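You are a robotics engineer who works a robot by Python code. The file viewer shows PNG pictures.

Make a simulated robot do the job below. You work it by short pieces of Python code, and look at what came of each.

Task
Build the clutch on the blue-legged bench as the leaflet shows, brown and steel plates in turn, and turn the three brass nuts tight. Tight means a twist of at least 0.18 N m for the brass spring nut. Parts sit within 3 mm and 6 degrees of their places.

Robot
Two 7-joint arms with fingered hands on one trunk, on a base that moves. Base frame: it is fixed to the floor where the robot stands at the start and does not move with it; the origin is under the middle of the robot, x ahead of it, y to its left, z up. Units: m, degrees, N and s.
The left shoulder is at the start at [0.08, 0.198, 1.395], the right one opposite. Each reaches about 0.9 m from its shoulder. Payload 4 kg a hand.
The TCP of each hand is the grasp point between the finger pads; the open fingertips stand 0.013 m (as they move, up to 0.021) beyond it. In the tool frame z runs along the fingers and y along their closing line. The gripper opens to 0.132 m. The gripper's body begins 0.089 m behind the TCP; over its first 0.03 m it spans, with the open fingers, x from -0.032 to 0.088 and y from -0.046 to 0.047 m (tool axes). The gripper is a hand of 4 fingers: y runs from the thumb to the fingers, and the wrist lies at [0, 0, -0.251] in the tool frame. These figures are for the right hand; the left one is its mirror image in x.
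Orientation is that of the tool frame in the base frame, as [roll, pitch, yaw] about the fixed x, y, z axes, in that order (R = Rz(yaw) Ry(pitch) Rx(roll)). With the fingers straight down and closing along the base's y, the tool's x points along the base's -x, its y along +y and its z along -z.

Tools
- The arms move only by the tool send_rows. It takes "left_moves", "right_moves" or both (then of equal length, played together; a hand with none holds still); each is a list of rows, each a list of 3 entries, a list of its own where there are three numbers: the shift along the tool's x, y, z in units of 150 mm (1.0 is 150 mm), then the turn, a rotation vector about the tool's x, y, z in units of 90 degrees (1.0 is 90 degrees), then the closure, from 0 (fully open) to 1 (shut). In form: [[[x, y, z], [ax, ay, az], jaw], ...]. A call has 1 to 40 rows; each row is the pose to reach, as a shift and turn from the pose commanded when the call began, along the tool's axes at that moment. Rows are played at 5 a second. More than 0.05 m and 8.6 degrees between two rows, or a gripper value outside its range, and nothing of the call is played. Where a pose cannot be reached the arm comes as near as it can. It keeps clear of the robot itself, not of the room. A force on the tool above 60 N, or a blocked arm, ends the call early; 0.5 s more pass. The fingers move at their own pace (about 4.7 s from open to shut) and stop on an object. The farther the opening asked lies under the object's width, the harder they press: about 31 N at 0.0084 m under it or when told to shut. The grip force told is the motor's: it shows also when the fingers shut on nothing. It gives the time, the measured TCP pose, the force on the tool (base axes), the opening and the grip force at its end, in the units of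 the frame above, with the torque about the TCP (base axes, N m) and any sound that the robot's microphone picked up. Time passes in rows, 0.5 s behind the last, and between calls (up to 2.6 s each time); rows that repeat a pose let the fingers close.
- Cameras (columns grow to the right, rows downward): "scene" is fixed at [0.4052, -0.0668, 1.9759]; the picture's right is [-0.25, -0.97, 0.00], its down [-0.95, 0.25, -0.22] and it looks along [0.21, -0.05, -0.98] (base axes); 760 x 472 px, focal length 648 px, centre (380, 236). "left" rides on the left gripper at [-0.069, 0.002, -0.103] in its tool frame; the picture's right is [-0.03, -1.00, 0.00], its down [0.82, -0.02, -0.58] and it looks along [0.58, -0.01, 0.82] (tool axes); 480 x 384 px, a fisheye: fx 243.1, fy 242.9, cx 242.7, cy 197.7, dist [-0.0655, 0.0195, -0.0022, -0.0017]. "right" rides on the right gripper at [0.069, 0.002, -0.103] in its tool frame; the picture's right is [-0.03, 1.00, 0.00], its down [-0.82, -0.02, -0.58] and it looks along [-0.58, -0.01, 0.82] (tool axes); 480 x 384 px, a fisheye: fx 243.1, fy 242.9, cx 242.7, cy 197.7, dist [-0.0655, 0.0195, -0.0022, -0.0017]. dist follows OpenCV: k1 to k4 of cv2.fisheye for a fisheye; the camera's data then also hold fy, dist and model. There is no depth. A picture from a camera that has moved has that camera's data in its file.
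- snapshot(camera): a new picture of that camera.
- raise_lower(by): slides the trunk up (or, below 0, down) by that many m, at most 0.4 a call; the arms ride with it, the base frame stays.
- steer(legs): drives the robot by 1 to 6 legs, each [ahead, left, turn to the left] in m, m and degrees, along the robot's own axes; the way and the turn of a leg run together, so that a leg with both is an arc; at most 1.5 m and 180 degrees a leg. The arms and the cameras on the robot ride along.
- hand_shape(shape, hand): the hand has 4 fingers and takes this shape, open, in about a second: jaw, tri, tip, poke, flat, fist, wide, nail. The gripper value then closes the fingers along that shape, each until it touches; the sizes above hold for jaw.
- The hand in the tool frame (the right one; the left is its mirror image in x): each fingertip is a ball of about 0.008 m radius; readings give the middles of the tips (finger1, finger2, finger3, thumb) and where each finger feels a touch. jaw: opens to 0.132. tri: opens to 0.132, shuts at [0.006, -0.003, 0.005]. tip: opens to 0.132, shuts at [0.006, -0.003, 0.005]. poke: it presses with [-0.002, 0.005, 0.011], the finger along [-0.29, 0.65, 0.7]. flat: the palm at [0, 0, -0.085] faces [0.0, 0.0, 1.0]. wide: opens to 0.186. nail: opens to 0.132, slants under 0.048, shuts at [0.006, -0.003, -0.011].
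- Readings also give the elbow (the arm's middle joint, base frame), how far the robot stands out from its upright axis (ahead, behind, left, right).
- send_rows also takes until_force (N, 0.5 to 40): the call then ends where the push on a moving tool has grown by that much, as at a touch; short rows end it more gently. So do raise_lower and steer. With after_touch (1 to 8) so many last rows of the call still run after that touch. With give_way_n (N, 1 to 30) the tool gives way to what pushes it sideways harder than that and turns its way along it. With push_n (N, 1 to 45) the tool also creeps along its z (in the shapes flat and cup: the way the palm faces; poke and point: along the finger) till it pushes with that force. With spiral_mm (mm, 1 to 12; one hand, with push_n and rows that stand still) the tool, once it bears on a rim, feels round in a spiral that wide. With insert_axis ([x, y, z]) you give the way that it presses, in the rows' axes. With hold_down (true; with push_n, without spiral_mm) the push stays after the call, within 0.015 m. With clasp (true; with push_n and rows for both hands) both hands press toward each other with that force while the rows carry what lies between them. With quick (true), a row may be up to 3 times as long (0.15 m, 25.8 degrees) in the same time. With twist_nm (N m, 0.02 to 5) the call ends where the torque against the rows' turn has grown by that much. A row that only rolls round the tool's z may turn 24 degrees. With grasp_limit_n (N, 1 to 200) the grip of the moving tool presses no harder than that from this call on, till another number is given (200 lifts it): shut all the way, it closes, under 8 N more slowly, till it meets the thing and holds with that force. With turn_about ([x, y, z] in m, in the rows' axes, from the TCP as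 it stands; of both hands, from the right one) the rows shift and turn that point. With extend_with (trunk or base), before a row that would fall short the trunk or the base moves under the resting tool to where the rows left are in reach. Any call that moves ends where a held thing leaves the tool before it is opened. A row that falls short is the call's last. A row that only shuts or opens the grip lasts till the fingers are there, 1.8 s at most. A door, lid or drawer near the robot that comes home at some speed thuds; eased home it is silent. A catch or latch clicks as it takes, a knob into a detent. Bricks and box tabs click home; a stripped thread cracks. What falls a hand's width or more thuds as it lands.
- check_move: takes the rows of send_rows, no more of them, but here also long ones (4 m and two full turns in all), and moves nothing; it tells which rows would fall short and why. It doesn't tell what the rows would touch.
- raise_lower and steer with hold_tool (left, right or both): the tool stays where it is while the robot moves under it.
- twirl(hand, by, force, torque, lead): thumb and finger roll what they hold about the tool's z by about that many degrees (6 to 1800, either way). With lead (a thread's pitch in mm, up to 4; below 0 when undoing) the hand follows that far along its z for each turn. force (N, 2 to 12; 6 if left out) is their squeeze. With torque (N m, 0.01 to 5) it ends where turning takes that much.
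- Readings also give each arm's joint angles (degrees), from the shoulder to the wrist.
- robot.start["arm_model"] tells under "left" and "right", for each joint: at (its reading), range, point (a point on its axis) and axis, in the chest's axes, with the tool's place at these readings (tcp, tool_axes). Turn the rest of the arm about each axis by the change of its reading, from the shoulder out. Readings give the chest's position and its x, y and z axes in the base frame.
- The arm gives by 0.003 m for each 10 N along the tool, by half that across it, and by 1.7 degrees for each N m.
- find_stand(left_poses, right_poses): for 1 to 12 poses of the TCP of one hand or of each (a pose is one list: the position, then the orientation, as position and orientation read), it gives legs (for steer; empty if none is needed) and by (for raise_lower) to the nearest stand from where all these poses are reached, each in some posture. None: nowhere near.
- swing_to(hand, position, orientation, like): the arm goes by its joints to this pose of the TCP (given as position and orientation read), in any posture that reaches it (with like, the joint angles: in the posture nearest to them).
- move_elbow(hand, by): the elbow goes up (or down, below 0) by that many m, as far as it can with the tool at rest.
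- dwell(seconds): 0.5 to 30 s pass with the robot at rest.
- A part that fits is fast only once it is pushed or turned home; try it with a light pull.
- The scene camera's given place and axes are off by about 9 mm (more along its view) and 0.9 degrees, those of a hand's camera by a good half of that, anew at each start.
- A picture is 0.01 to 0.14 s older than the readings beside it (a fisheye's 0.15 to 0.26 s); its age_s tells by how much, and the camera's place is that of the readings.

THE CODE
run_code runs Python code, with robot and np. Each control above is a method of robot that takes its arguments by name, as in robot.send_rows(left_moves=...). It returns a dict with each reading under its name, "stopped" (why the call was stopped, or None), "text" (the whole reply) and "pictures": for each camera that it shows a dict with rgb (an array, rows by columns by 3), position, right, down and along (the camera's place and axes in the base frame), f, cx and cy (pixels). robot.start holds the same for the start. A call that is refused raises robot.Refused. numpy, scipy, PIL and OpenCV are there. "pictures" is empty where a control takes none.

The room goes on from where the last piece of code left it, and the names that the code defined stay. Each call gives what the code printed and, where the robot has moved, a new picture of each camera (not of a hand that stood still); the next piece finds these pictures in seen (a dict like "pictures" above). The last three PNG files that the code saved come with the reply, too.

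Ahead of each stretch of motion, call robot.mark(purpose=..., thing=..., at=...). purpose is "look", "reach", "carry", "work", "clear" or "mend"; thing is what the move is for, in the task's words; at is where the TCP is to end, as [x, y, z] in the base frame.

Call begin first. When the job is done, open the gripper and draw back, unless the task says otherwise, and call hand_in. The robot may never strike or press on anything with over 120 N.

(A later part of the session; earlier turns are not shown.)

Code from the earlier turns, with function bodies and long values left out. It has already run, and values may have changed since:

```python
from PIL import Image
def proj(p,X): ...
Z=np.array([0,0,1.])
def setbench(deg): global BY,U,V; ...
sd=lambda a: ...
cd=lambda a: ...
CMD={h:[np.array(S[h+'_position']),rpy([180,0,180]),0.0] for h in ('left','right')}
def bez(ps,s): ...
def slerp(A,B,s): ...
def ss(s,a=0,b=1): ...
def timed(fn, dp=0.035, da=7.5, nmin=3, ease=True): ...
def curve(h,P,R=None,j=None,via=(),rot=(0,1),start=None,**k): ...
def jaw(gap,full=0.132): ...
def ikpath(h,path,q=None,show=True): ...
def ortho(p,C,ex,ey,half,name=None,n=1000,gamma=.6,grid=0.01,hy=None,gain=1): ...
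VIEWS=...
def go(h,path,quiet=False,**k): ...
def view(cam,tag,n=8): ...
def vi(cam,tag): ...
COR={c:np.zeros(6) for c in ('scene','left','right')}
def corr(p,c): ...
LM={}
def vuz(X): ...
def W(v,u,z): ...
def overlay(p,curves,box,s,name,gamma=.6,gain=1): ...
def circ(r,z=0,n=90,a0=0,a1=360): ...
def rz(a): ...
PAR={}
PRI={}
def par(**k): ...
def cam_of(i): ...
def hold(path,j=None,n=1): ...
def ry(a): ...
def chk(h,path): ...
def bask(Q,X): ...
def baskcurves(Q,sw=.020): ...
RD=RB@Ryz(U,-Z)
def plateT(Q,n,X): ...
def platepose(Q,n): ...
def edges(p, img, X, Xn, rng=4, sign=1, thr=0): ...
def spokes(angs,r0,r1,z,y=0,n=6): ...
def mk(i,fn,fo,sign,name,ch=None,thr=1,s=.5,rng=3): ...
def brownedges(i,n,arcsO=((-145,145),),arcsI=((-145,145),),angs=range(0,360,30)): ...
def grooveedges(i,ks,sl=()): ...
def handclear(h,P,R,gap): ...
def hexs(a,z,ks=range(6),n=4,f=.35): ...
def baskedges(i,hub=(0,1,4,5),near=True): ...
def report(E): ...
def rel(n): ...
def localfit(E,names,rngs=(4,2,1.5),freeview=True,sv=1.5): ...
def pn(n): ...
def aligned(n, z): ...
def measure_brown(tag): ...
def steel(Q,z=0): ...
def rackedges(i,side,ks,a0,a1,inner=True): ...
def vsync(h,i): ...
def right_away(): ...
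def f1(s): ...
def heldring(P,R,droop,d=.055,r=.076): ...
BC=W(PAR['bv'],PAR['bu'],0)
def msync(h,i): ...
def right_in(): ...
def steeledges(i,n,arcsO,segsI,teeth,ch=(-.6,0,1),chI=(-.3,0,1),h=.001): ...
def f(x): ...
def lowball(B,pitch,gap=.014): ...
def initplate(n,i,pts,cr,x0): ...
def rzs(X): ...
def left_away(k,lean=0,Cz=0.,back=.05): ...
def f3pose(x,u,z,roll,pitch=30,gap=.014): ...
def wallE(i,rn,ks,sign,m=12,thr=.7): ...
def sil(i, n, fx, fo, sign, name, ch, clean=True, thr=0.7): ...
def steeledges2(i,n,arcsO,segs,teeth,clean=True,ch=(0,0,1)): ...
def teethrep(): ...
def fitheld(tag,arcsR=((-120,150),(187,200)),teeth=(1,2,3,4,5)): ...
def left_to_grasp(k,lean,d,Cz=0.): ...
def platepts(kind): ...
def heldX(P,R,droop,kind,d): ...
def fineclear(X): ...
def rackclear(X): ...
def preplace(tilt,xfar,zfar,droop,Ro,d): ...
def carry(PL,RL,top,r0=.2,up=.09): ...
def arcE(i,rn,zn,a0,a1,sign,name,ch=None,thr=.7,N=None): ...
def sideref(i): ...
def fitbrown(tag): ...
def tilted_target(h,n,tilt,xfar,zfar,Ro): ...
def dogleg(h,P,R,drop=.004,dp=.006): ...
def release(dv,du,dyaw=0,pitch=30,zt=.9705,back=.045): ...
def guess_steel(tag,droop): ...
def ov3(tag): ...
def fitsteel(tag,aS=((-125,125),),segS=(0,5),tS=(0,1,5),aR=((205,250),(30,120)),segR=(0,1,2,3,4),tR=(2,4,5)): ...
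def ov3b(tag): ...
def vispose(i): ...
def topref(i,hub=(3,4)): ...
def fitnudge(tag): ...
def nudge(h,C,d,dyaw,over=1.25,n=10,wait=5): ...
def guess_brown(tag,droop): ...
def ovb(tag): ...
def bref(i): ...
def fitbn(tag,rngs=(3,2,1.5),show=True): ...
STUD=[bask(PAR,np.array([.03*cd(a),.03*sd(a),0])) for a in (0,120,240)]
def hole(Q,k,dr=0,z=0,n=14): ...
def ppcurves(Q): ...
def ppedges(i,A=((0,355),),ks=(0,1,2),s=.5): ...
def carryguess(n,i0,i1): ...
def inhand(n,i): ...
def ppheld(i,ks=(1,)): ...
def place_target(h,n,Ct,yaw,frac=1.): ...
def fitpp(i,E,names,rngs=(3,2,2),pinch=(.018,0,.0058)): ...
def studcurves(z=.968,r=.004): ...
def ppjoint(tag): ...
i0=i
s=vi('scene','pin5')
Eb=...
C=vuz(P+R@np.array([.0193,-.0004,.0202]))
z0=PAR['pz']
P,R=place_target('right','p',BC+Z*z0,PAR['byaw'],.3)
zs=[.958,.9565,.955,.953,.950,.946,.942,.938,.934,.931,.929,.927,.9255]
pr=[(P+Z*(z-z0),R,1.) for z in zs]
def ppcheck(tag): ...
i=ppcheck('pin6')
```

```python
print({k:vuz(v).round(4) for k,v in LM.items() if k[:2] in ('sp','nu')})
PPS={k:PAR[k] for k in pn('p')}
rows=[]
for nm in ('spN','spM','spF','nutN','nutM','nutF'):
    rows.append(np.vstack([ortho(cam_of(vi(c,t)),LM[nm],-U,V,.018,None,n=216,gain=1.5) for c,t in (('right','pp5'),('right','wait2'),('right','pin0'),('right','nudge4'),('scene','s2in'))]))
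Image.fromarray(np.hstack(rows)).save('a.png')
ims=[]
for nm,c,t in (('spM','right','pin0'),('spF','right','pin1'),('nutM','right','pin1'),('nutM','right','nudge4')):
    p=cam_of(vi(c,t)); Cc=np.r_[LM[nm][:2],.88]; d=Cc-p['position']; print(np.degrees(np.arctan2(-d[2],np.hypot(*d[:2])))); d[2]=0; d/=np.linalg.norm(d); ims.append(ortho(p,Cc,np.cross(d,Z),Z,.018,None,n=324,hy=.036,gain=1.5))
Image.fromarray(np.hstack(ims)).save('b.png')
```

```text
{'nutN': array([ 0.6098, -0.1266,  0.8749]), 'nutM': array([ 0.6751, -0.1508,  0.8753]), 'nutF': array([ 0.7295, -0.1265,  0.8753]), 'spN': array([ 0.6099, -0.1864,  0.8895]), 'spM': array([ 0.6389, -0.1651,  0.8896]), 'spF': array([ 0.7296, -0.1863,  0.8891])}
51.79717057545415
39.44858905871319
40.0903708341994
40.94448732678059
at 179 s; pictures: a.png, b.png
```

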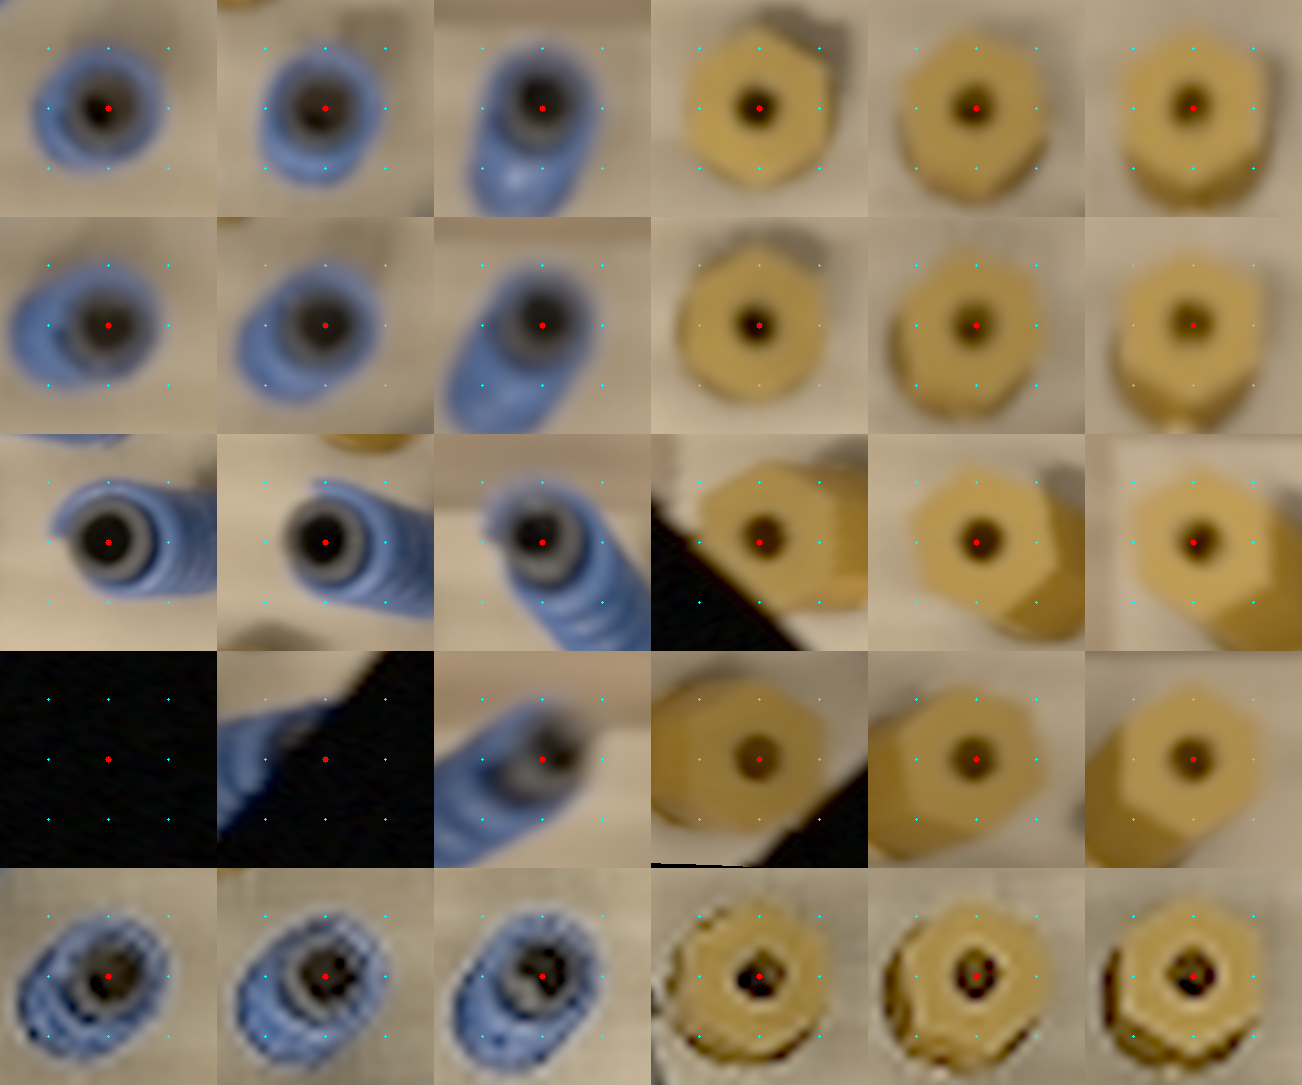

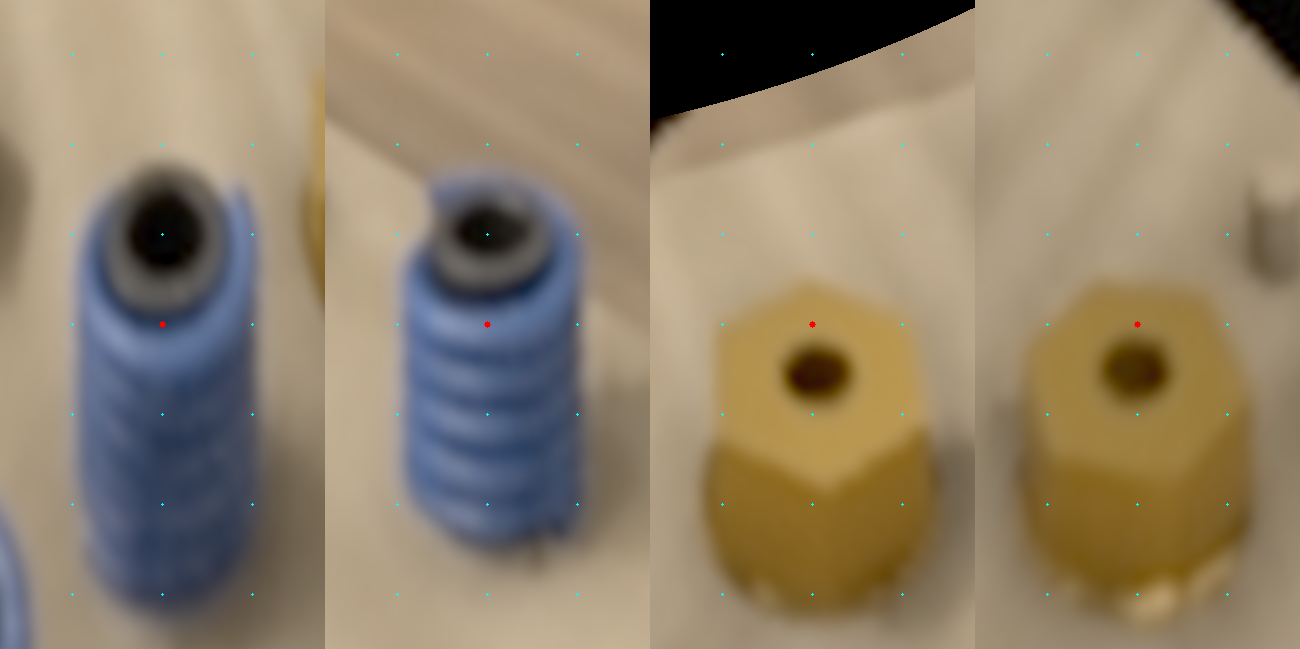

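```python
vsync('right',vi('right','pin6')); CMD['right'][0][2]-=.002
TP=np.array([.018,0,.005])
def at(X,psi): R=rz(psi)@RD; return X-R@TP,R
def hop(X,psi,j,up=.04,top=None,down=.03,j0=None,dp=.032,da=7.8,start=None):
    # pinch point: straight up, over, straight down to X
    P0,R0_,jc=start or CMD['right']; X0=P0+R0_@TP; R1=rz(psi)@RD; j0=jc if j0 is None else j0
    A=X0+Z*up; B=X+Z*down; top=top or max(A[2],B[2])+.025
    def f(s):
        if s<.15: return P0+Z*up*s/.15,R0_,j0
        if s>.85: return B+(X-B)*(s-.85)/.15-R1@TP,R1,j
        t=(s-.15)/.7; R=slerp(R0_,R1,ss(t,0,1)); return bez([A,np.r_[A[:2],top],np.r_[B[:2],top],B],t)-R@TP,R,j
    return timed(f,dp=dp,da=da)
def fingerpts(P,R,gap):
    y=gap/2+.008; L=[(x+dx,s*yy,z) for x in (-.018,.018) for dx in (-.008,.008) for s in (-1,1) for yy,z in ((y-.005,.012),(y+.003,.0145),(y+.02,-.008),(y*.4+.052,-.035))]
    return P+np.array(L)@R.T
G=np.r_[LM['spN'][:2],.882]
pr=hold([CMD['right']],jaw(.018),1); pr+=hop(G+Z*.025,-100,jaw(.031),up=.042,down=.012,start=pr[-1]); chk('right',pr+[(*at(G,-100),1.)]); ikpath('right',pr+[(*at(G,-100),1.)])
print([fineclear(fingerpts(p,R,.02)) for p,R,j in pr])
```

```text
every row is in reach
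15 [ 23.  20.   8.  75. 134. 129. 138.] 0.0 elbow [ 0.2325 -0.2625  1.1053] wrist [ 0.5134 -0.3825  1.1383]
[(2, 25), (2, 28), (2, 38), (11, 47), (21, 48), (33, 49), (57, 49), (84, 54), (112, 70), (141, 93), (169, 117), (195, 140), (212, 158), (214, 160), (214, 160)]
at 179 s; pictures: scene
```

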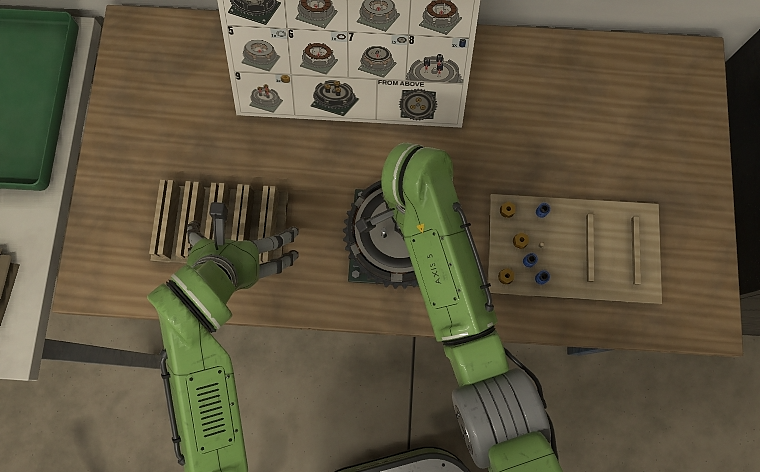

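```python
robot.mark(purpose='clear',thing='pressure plate',at=[float(x) for x in CMD['right'][0]])
r=go('right',pr[:1],quiet=True); print(r['right_finger_gap'],r.get('right_touch'))
robot.mark(purpose='reach',thing='first spring',at=[float(x) for x in at(G,-100)[0]])
r=go('right',pr[1:]); view('right','sp1a'); view('scene','ppin'); view('left','ppin')
par(qv=(0,.003),qu=(0,.003),qz=(0,.003),qyaw=(0,5),qp=(0,1),qr=(0,1))
def setq(X,yaw=0,p=0,r_=0):
    c=vuz(X); par(qv=(c[0],.003),qu=(c[1],.003),qz=(c[2],.002),qyaw=(yaw,5),qp=(p,3),qr=(r_,3))
def spcurves(Q): return [plateT(Q,'q',np.vstack([circ(.0045,0,16),circ(.007,0,20)])),plateT(Q,'q',np.vstack([circ(.01,-.002,20),circ(.01,-.0245,20)]))]
setq(LM['spN']); i=vi('right','sp1a')
overlay(cam_of(i),spcurves(PAR),(170,70,330,230),6,'a.png',.6,1.3)
PAR.update(PPS); PAR['pyaw']=.18; overlay(cam_of(vi('scene','ppin')),ppcurves(PAR),(340,165,460,285),8,'b.png')
```

```text
0.0189 None
t 184.9 stopped: None | pos [ 0.5146 -0.3814  0.9121] err mm [1.2 1.1 0.1] rot err [0.   0.22 0.22]
  F [-0.7, -0.2, 0.1] T [-0.01, 0.0, 0.02] gap 0.0316 grip 0.0 q [23.2, 19.6, 8.6, 79.6, 127.6, 137.8, 132.1] chest z 1.3953
  tips [[0.018, 0.0236, 0.0053], [-0.0181, 0.0226, 0.0048], [-0.0177, -0.0237, 0.0051], [0.0182, -0.0238, 0.0059]]
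   {"right joints allow a turn about the tool's z of": [40.0, -310.0]}
at 185 s; pictures: scene, right, a.png, b.png
```

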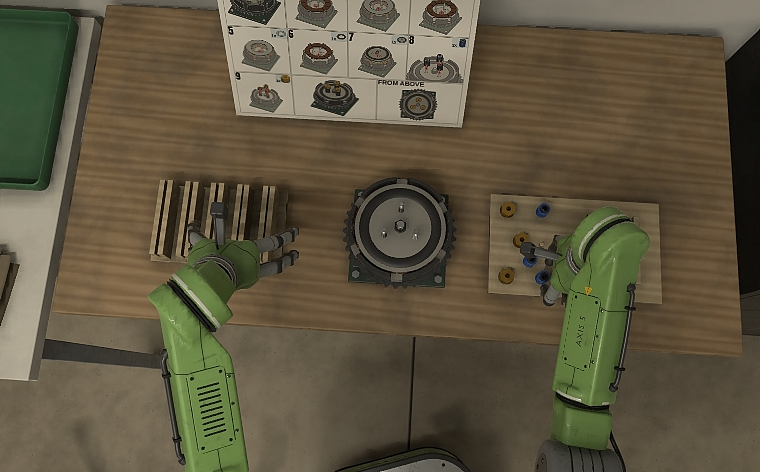

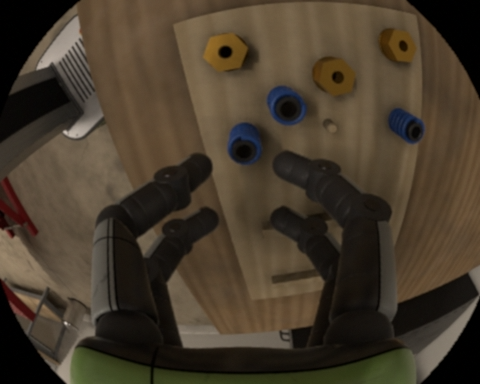

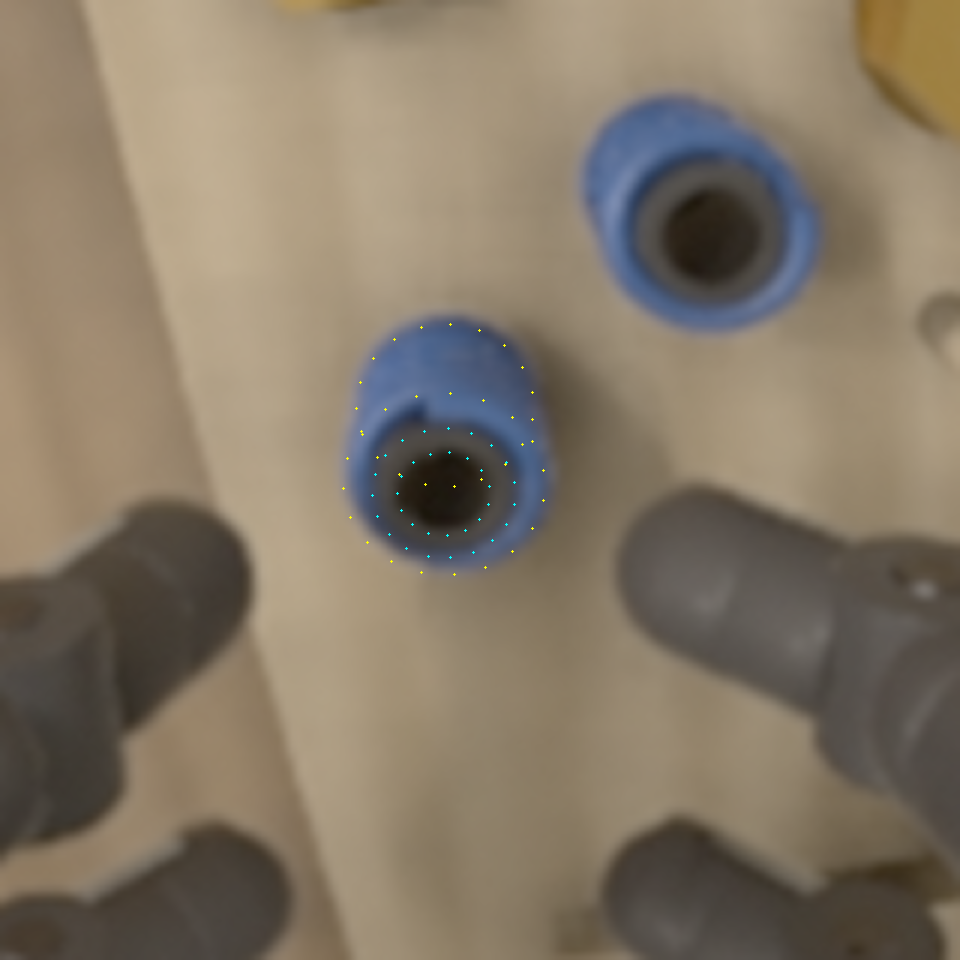

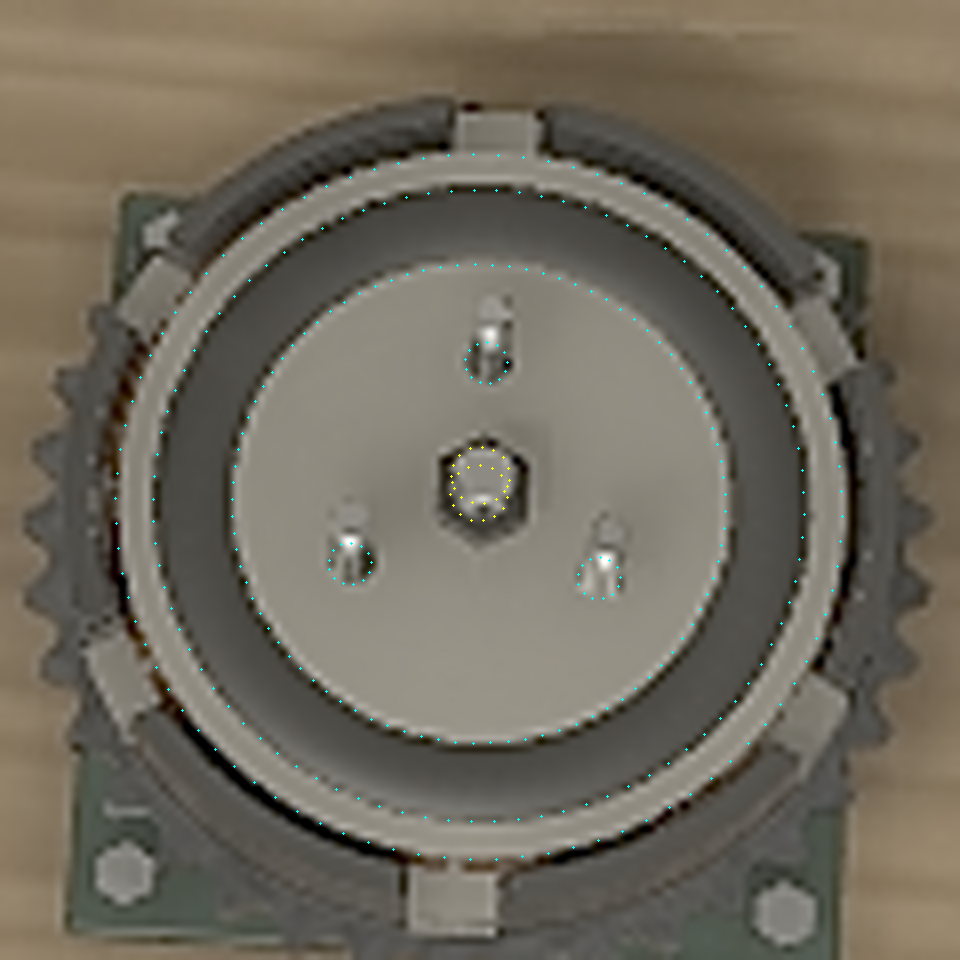

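```python
par(Sl=(.007,.001),Sb=(.0045,.001),Sc=(.01,.001),Sh=(.0245,.002))
def camaz(i,n='q'):
    d=vuz(cam_of(i)['position']-platepose(PAR,n)[0]); return np.degrees(np.arctan2(d[1],d[0]))-PAR[n+'yaw']
def qcirc(i,rn,zf,a0,a1,sg,ch,name,N=None,s=.4):
    N=N or int((a1-a0)/12)+2; return mk(i,lambda Q:plateT(Q,'q',circ(Q[rn],zf(Q),N,a0,a1)),lambda Q:plateT(Q,'q',circ(Q[rn]+.001,zf(Q),N,a0,a1)),sg,name,ch,.6,s)
def spedges(i,bottom=True):
    a=camaz(i); E=[qcirc(i,'Sl',lambda Q:0,a+50,a+310,1,(-1,0,1),'sleeve'),qcirc(i,'Sb',lambda Q:0,a-110,a+110,1,None,'bore')]
    if bottom: E.append(qcirc(i,'Sc',lambda Q:-Q['Sh'],a-70,a+70,-1,(-1,0,1),'foot',s=.8))
    return E
def qtool(i,z=0):
    P,R=vispose(i); C,Rp=platepose(PAR,'q'); print('top in tool',R.T@(C-P),'axis',(R.T@Rp[:,2]).round(4),'world',vuz(C))
i=vi('right','sp1a'); localfit(spedges(i),['qv','qu','Sl','Sb','Sh'],(3,2,1.5),freeview=False); qtool(i); print(PAR['Sl'],PAR['Sb'],PAR['Sh'])
vsync('right',i); G=np.r_[platepose(PAR,'q')[0][:2],.882]; P,R=at(G,-100); P0=CMD['right'][0]
pr=curve('right',P,R,via=[np.r_[P[:2],P0[2]-.005]],dp=.012); pr+=hold(pr,None,1)+hold(pr,1.,3)
robot.mark(purpose='reach',thing='first spring',at=[float(x) for x in P])
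r=go('right',pr,grasp_limit_n=14); view('right','sp1b'); i=vi('right','sp1b')
localfit(spedges(i),['qv','qu'],(4,2,1.5),freeview=False); qtool(i)
overlay(cam_of(i),spcurves(PAR),(180,100,310,230),7,'a.png',.6,1.3)
```

```text
sleeve 22 / 23 med -0.01 mad 0.18;  bore 18 / 20 med 0.08 mad 0.18;  foot 13 / 13 med -0.02 mad 0.04;
  view d []
top in tool [0.0193 0.0009 0.0223] axis [ 0.0001 -0.0049 -1.    ] world [ 0.6103 -0.1856  0.8895]
0.007047365501148033 0.004130646283179424 0.024509826698729694
t 188.6 stopped: None | pos [ 0.5152 -0.3823  0.887 ] err mm [ 1.1 -0.4  0. ] rot err [ 0.04 -0.14 -0.28]
  F [0.4, 0.0, 0.6] T [-0.01, 0.01, 0.0] gap 0.0098 grip 14.2 q [23.1, 20.6, 5.4, 77.9, 133.0, 130.2, 137.9] chest z 1.3953
  tips [[0.0181, 0.0148, 0.0044], [-0.0187, 0.0053, 0.0044], [-0.0173, -0.0043, 0.0045], [0.0183, -0.0156, 0.0046]]
   {'left_mean force': [0.04, 0.02, -0.09], 'right_mean force': [-0.14, 0.08, 0.1], 'right_touch': [[0.0182, 0.0089, 0.0046], None, None, [0.0191, -0.0103, 0.0053]], "right joints allow a turn about the tool's z of": [30.0, -320.0]}
  sleeve 22 / 23 med -0.22 mad 0.22;  bore 18 / 20 med -0.36 mad 0.36;  foot 13 / 13 med -0.8 mad 0.8;
  view d []
top in tool [ 0.0171 -0.0006 -0.0007] axis [ 0.0009  0.0012 -1.    ] world [ 0.6095 -0.1864  0.8895]
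at 189 s; pictures: scene, right, a.png
```

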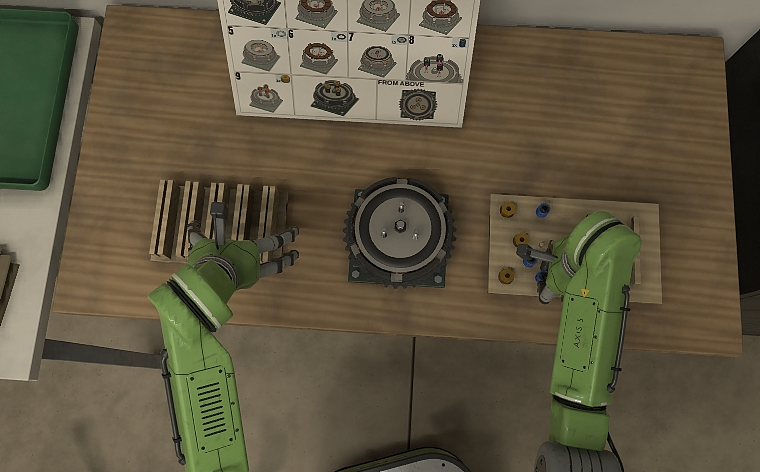

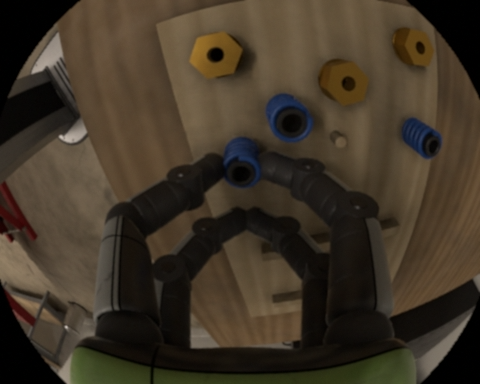

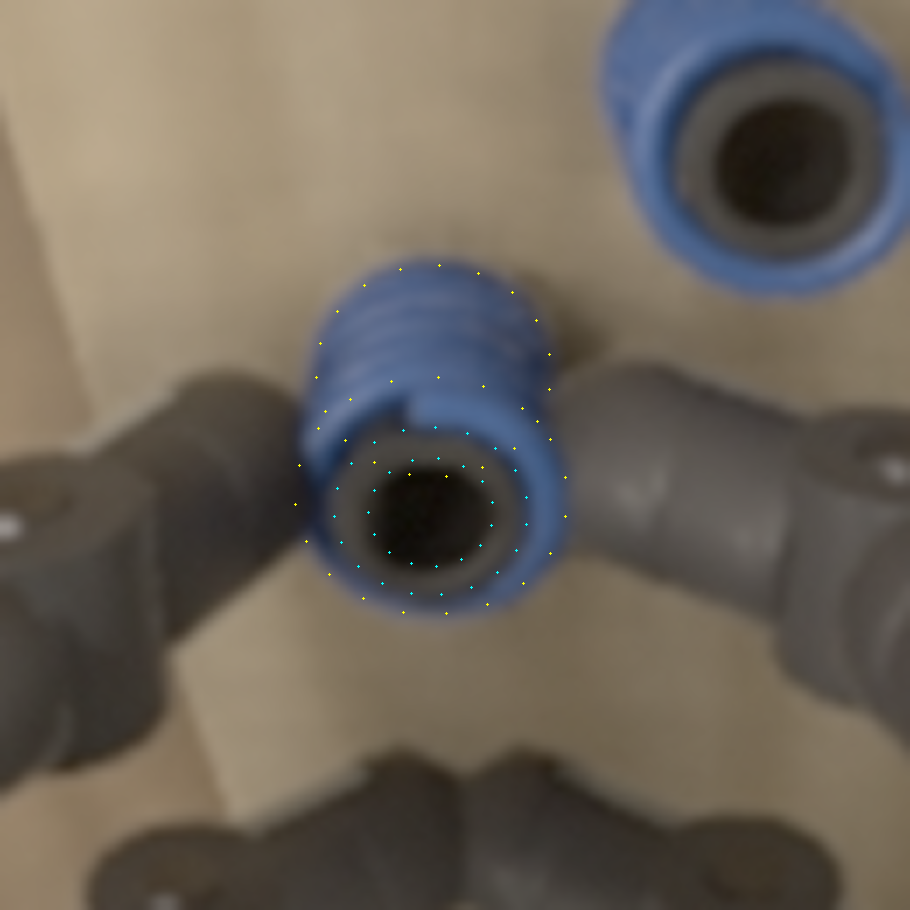

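```python
localfit(spedges(i),['qv','qu','qz'],(3,2,1.5),freeview=False); qtool(i)
msync('right',i)
X=STUD[2]+Z*.993; pr=hop(X,-85,1.,up=.03,down=.012,top=1.04,dp=.028); chk('right',pr); ikpath('right',pr)
print([fineclear(np.vstack([fingerpts(p,R,.015),p+R@(TP+[0,0,.02])])) for p,R,j in pr])
robot.mark(purpose='carry',thing='first spring',at=[float(x) for x in at(STUD[2]+Z*.948,-85)[0]])
r=go('right',pr); view('right','sp1c'); view('left','sp1c'); i0=i; i=vi('right','sp1c'); carryguess('q',i0,i)
overlay(cam_of(i),spcurves(PAR)+ppcurves(PAR)+[studcurves()],(90,0,400,280),3.5,'a.png',.6,1.3)
overlay(cam_of(vi('left','sp1c')),spcurves(PAR)+ppcurves(PAR)+[studcurves()],(380,70,480,220),7,'c.png',.6,1.3)
```

```text
sleeve 22 / 23 med 0.12 mad 0.18;  bore 19 / 20 med -0.24 mad 0.39;  foot 13 / 13 med -0.14 mad 0.15;
  view d []
top in tool [ 0.0185 -0.0006 -0.0032] axis [ 0.0009  0.0012 -1.    ] world [ 0.6097 -0.185   0.8921]
every row is in reach
14 [ -1.  38.  11.  62. 124. 143. 138.] 0.0 elbow [ 0.3314 -0.1919  1.1775] wrist [ 0.63   -0.1853  1.2493]
[(213, 159), (213, 159), (211, 156), (201, 147), (185, 134), (165, 119), (144, 104), (122, 91), (100, 78), (79, 69), (60, 65), (39, 66), (22, 65), (7, 50), (1, 44)]
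t 192.8 stopped: None | pos [ 0.6312 -0.1845  0.9958] err mm [ 1.1  0.8 -2.2] rot err [ 0.2  -0.04  0.22]
  F [0.3, -0.6, -0.8] T [0.03, -0.04, 0.0] gap 0.0098 grip 13.5 q [-1.4, 38.3, 7.6, 65.6, 122.7, 144.5, 136.6] chest z 1.3965
  tips [[0.0181, 0.0148, 0.0044], [-0.0187, 0.0053, 0.0044], [-0.0173, -0.0043, 0.0045], [0.0183, -0.0156, 0.0046]]
   {'right_touch': [[0.0174, 0.0089, 0.0054], None, None, [0.0189, -0.0105, 0.0048]], "right joints allow a turn about the tool's z of": [30.0, -330.0]}
at 193 s; pictures: scene, right, a.png, c.png
```

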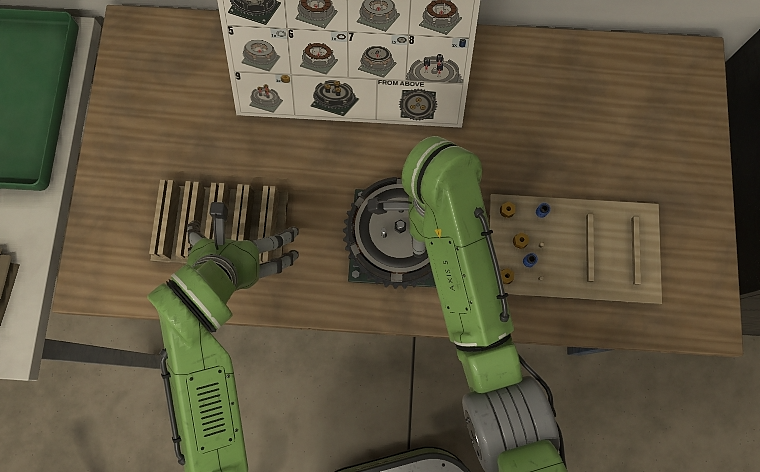

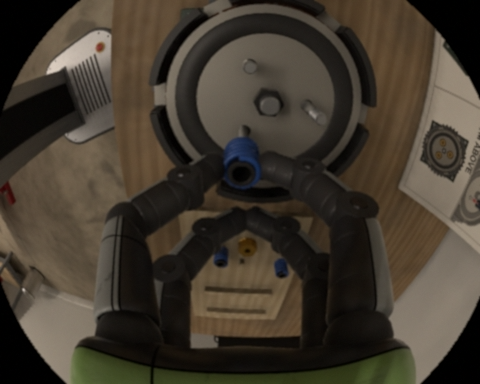

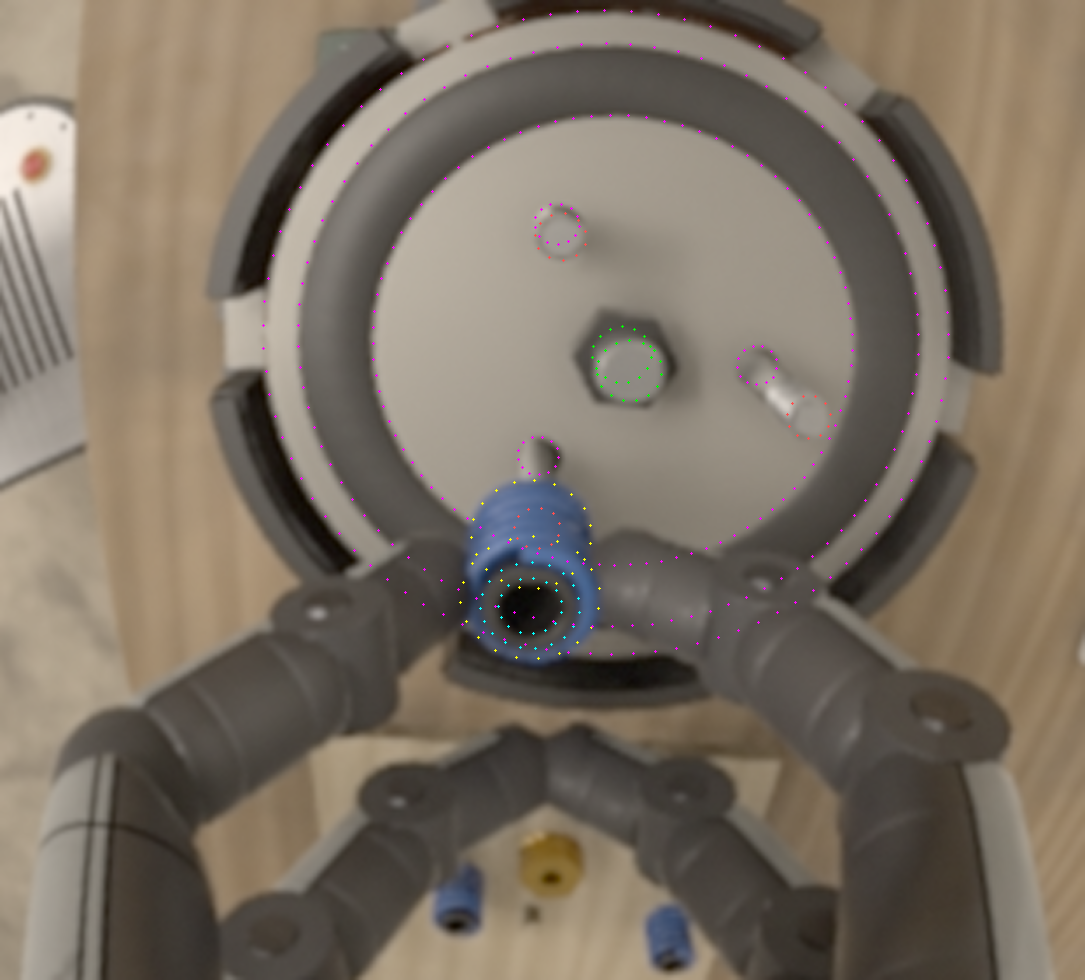

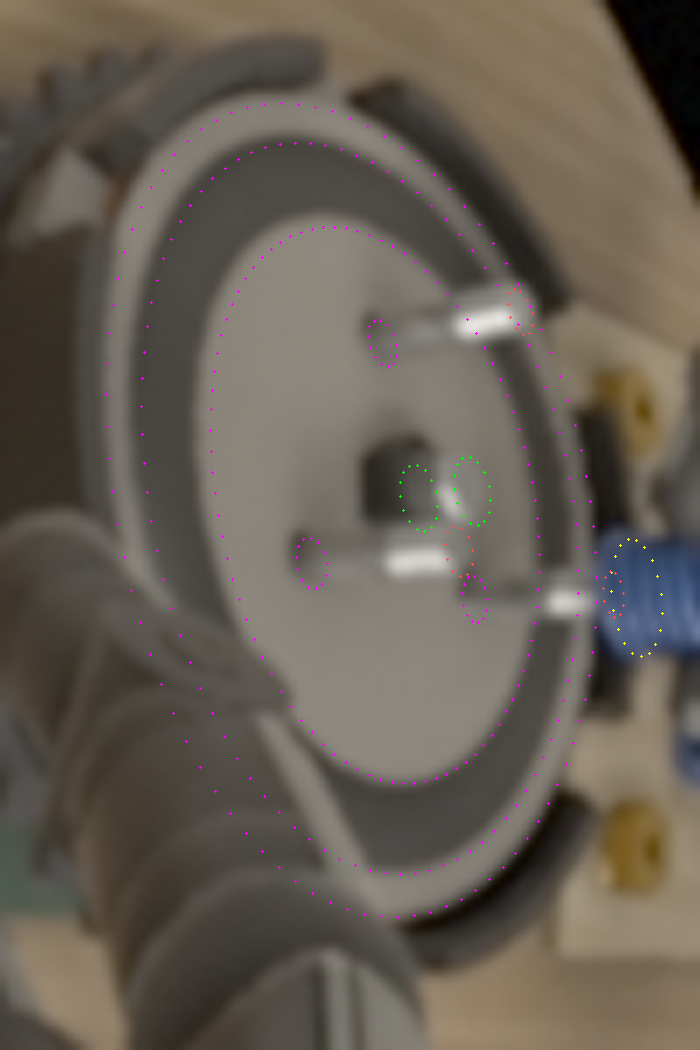

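```python
def toolaz(i): x=vuz(vispose(i)[1][:,0]); return np.degrees(np.arctan2(x[1],x[0]))
def visible(i,X,m=4):
    uv=proj(cam_of(i),X); u,v=uv.T; return (v>m)&(v<150+np.maximum(np.abs(u-243)-75,0)*.55)
def packref(i):
    E=[]; A=np.arange(0,360,5.)
    def runs(ok):
        k0=int(np.argmin(ok)); out=[]; cur=[]
        for k in range(k0,k0+len(A)+1):
            if ok[k%len(A)] and k<k0+len(A): cur.append(k*5.)
            else:
                if len(cur)>3: out.append((cur[0],cur[-1]))
                cur=[]
        return out
    for rn,sg in (('Pa',-1),('Pb',1)):
        for a0,a1 in runs(visible(i,plateT(PAR,'p',np.c_[cd(A),sd(A),0*A]*PAR[rn]))):
            N=int((a1-a0)/6)+2; E.append(mk(i,lambda Q,rn=rn,a0=a0,a1=a1,N=N:plateT(Q,'p',circ(Q[rn],0,N,a0,a1)),lambda Q,rn=rn,a0=a0,a1=a1,N=N:plateT(Q,'p',circ(Q[rn]+.001,0,N,a0,a1)),sg,rn))
    for a0,a1 in runs(visible(i,bask(PAR,np.c_[cd(A)*.0865,sd(A)*.0865,0*A+.9374]))&(np.abs(A%60-30)<=15)): E.append(arcE(i,'Rwo','zw',a0,a1,1,'wo'))
    return E
def spalign(tag,k,i0):
    i=vi('right',tag); localfit(packref(i),[],(4,2,1.5),sv=2); carryguess('q',i0,i)
    for n_ in ('qv','qu','qz'): PRI[n_]=(PAR[n_],.001)
    for n_ in ('qp','qr'): PRI[n_]=(PAR[n_],1.)
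    localfit(spedges(i),['qv','qu','qz','qp','qr'],(3,2,1.5),freeview=False); qtool(i)
    print('foot-stud',(vuz(plateT(PAR,'q',np.array([0,0,-.026]))-STUD[k])*1e3).round(2),'top-stud',(vuz(plateT(PAR,'q',np.zeros(3))-STUD[k])*1e3).round(2))
    overlay(cam_of(i),spcurves(PAR)+ppcurves(PAR)+[studcurves()],(170,40,340,200),6,'a.png',.6,1.3); return i
QS={k:PAR[k] for k in pn('q')}
carryguess('q',vi('right','sp1c'),vi('right','sp1b')); i=spalign('sp1c',2,vi('right','sp1b'))
```

```text
Pa 48 / 48 med -0.09 mad 0.1;  Pb 44 / 44 med 0.01 mad 0.09;  wo 9 / 9 med 0.51 mad 0.51;  wo 9 / 9 med -0.5 mad 0.5;  wo 5 / 5 med 0.81 mad 0.81;
  view d [array([-0.4, -1. ,  0.7,  0.4,  1.3,  0.9])]
  sleeve 22 / 23 med 0.05 mad 0.14;  bore 20 / 20 med -0.42 mad 0.48;  foot 13 / 13 med -0.1 mad 0.1;
  view d []
top in tool [ 0.0189 -0.0005 -0.0042] axis [ 0.0001 -0.0004 -1.    ] world [0.6536 0.0401 0.9996]
foot-stud [ -1.2    2.68 973.65] top-stud [ -1.24   2.62 999.65]
at 193 s; pictures: a.png
```

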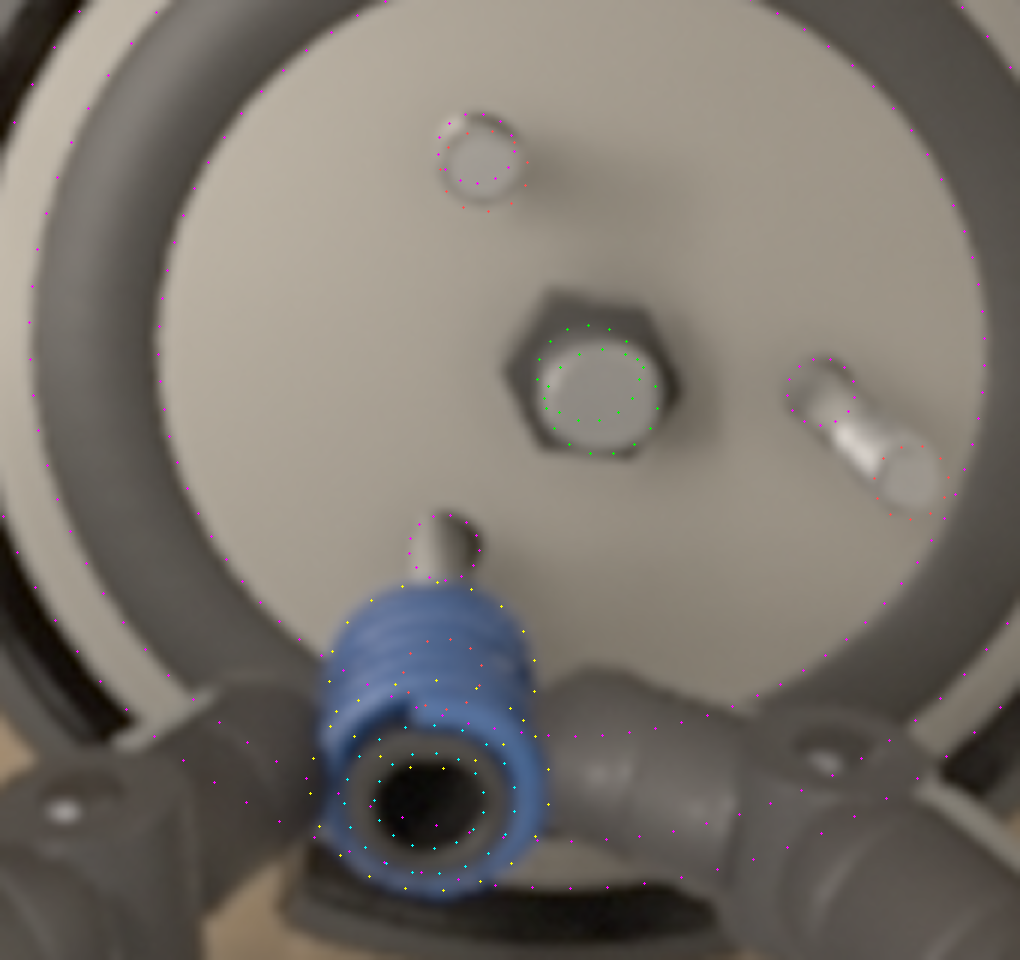

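```python
for nm in ('spN','spM','spF','nutN','nutM','nutF'): c=vuz(LM[nm]); par(**{nm+'v':(c[0],.002),nm+'u':(c[1],.002)})
par(zsp=(.8895,.003),znut=(.8753,.003),Nb=(.0037,.001))
def itemE(i,nm,s=.4):
    sp=nm[:2]=='sp'; rn,zn=('Sb','zsp') if sp else ('Nb','znut')
    return mk(i,lambda Q:W(Q[nm+'v'],Q[nm+'u'],Q[zn])+circ(Q[rn],0,20),lambda Q:W(Q[nm+'v'],Q[nm+'u'],Q[zn])+circ(Q[rn]+.001,0,20),1,nm,None,.6,s)
ALL=('spN','spM','spF','nutN','nutM','nutF'); E=[]
for c,t,nms in (('right','sp1a',ALL),('right','sp1b',ALL[1:]),('right','pp5',ALL),('right','wait2',ALL),('right','pin0',ALL),('right','pin1',('spN','spM','spF','nutM','nutF')),('right','nudge4',ALL[3:]),('scene','s2in',ALL)):
    E+=[itemE(vi(c,t),nm,.25 if c=='scene' else .4) for nm in nms]
localfit(E,[nm+a for nm in ALL for a in 'vu']+['zsp','znut','Nb','Sb'],(3,2,1.5))
print({k:round(PAR[k],4) for k in [nm+a for nm in ALL for a in 'vu']+['zsp','znut','Nb','Sb']})
for nm in ALL: LM[nm]=W(PAR[nm+'v'],PAR[nm+'u'],PAR['zsp' if nm[:2]=='sp' else 'znut'])
i0=vi('right','sp1b'); setq(LM['spN']); localfit(spedges(i0),['qv','qu','Sl','Sb','Sh'],(3,2,1.5),freeview=False); qtool(i0); print(PAR['Sl'],PAR['Sb'],PAR['Sh'])
def spalign(tag,k,i0):
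    i=vi('right',tag); localfit(packref(i),[],(4,2,1.5),sv=2); carryguess('q',i0,i)
    for n_ in ('qv','qu'): PRI[n_]=(PAR[n_],.001)
    PRI['qz']=(PAR['qz'],.0002)
    for n_ in ('qp','qr'): PRI[n_]=(PAR[n_],1.)
    localfit(spedges(i),['qv','qu','qz','qp','qr'],(3,2,1.5),freeview=False); qtool(i)
    print('foot-stud',(vuz(plateT(PAR,'q',np.array([0,0,-.026]))-STUD[k])*1e3).round(2),'top-stud',(vuz(plateT(PAR,'q',np.zeros(3))-STUD[k])*1e3).round(2))
    overlay(cam_of(i),spcurves(PAR)+ppcurves(PAR)+[studcurves()],(170,40,340,200),6,'a.png',.6,1.3); return i
i=spalign('sp1c',2,i0)
```

```text
spN 20 / 20 med 0.16 mad 0.19;  spM 20 / 20 med -0.32 mad 0.32;  spF 17 / 20 med 0.15 mad 0.15;  nutN 20 / 20 med -0.01 mad 0.08;  nutM 20 / 20 med -0.21 mad 0.21;  nutF 20 / 20 med -0.11 mad 0.11;  spM 20 / 20 med -0.23 mad 0.23;  spF 16 / 20 med 0.22 mad 0.24;  nutN 20 / 20 med -0.19 mad 0.19;  nutM 20 / 20 med -0.31 mad 0.31;  nutF 20 / 20 med -0.08 mad 0.08;  spN 15 / 20 med 0.18 mad 0.23;  spM 14 / 20 med -0.24 mad 0.24;  spF 12 / 20 med 0.14 mad 0.2;  nutN 20 / 20 med 0.31 mad 0.31;  nutM 20 / 20 med 0.25 mad 0.25;  nutF 20 / 20 med 0.32 mad 0.32;  spN 13 / 20 med -0.18 mad 0.3;  spM 18 / 20 med -0.23 mad 0.23;  spF 17 / 20 med -0.15 mad 0.38;  nutN 20 / 20 med 0.35 mad 0.35;  nutM 20 / 20 med 0.21 mad 0.21;  nutF 20 / 20 med 0.19 mad 0.19;  spN 17 / 20 med 0.02 mad 0.11;  spM 14 / 20 med -0.03 mad 0.09;  spF 18 / 20 med 0.33 mad 0.34;  nutN 20 / 20 med 0.05 mad 0.08;  nutM 20 / 20 med 0.1 mad 0.1;  nutF 20 / 20 med 0.25 mad 0.25;  spN 20 / 20 med 0.18 mad 0.18;  spM 15 / 20 med 0.18 mad 0.4;  spF 18 / 20 med 0.18 mad 0.19;  nutM 20 / 20 med 0.1 mad 0.1;  nutF 20 / 20 med 0.2 mad 0.2;  nutN 20 / 20 med -0.1 mad 0.1;  nutM 20 / 20 med 0.1 mad 0.1;  nutF 20 / 20 med 0.1 mad 0.1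;  spN 14 / 20 med -0.16 mad 0.27;  spM 18 / 20 med -0.02 mad 0.11;  spF 18 / 20 med -0.16 mad 0.28;  nutN 20 / 20 med -0.03 mad 0.15;  nutM 20 / 20 med -0.08 mad 0.09;  nutF 20 / 20 med -0.1 mad 0.1;
  view d [array([-0.4,  0.1,  0.3, -0.3,  0.3, -0.4]), array([ 0.1,  0. , -0.1,  1.3,  1.8, -1.1]), array([-2.8, -0.1,  0.4, -0.3, -0.5, -0.7]), array([-1.6,  2. , -1.6,  1. ,  1. , -0.6]), array([-2.9,  0.7, -0.8,  0.3,  0.1,  0.5]), array([-0.1,  0.7,  0. , -2.9,  1.5, -1.6]), array([ 1.5,  0.1,  1.3, -0.4,  1.1,  0.3])]
{'spNv': np.float64(0.6099), 'spNu': np.float64(-0.187), 'spMv': np.float64(0.639), 'spMu': np.float64(-0.1651), 'spFv': np.float64(0.7307), 'spFu': np.float64(-0.1866), 'nutNv': np.float64(0.61), 'nutNu': np.float64(-0.1268), 'nutMv': np.float64(0.6758), 'nutMu': np.float64(-0.1511), 'nutFv': np.float64(0.7305), 'nutFu': np.float64(-0.1266), 'zsp': np.float64(0.8899), 'znut': np.float64(0.8741), 'Nb': np.float64(0.004), 'Sb': np.float64(0.0045)}
  sleeve 22 / 23 med -0.02 mad 0.2;  bore 20 / 20 med 0.04 mad 0.28;  foot 13 / 13 med -0.01 mad 0.09;
  view d []
top in tool [ 0.0176 -0.0006 -0.002 ] axis [ 0.0005  0.0023 -1.    ] world [ 0.6109 -0.1871  0.8899]
0.0070127168870270686 0.004472997469743478 0.026002008183350914
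  Pa 48 / 48 med -0.1 mad 0.1;  Pb 44 / 44 med 0.0 mad 0.1;  wo 9 / 9 med 0.6 mad 0.6;  wo 9 / 9 med -0.5 mad 0.5;  wo 5 / 5 med 0.9 mad 0.9;
  view d [array([-0.4, -1. ,  0.7,  0.4,  1.3,  0.9])]
  sleeve 22 / 23 med -0.11 mad 0.11;  bore 20 / 20 med -0.09 mad 0.34;  foot 13 / 13 med -0.15 mad 0.16;
  view d []
top in tool [ 0.0175 -0.0005 -0.0021] axis [-0.0048  0.001  -1.    ] world [0.6537 0.0388 0.9976]
foot-stud [ -1.17   1.47 971.63] top-stud [ -1.16   1.29 997.63]
at 193 s; pictures: a.png
```

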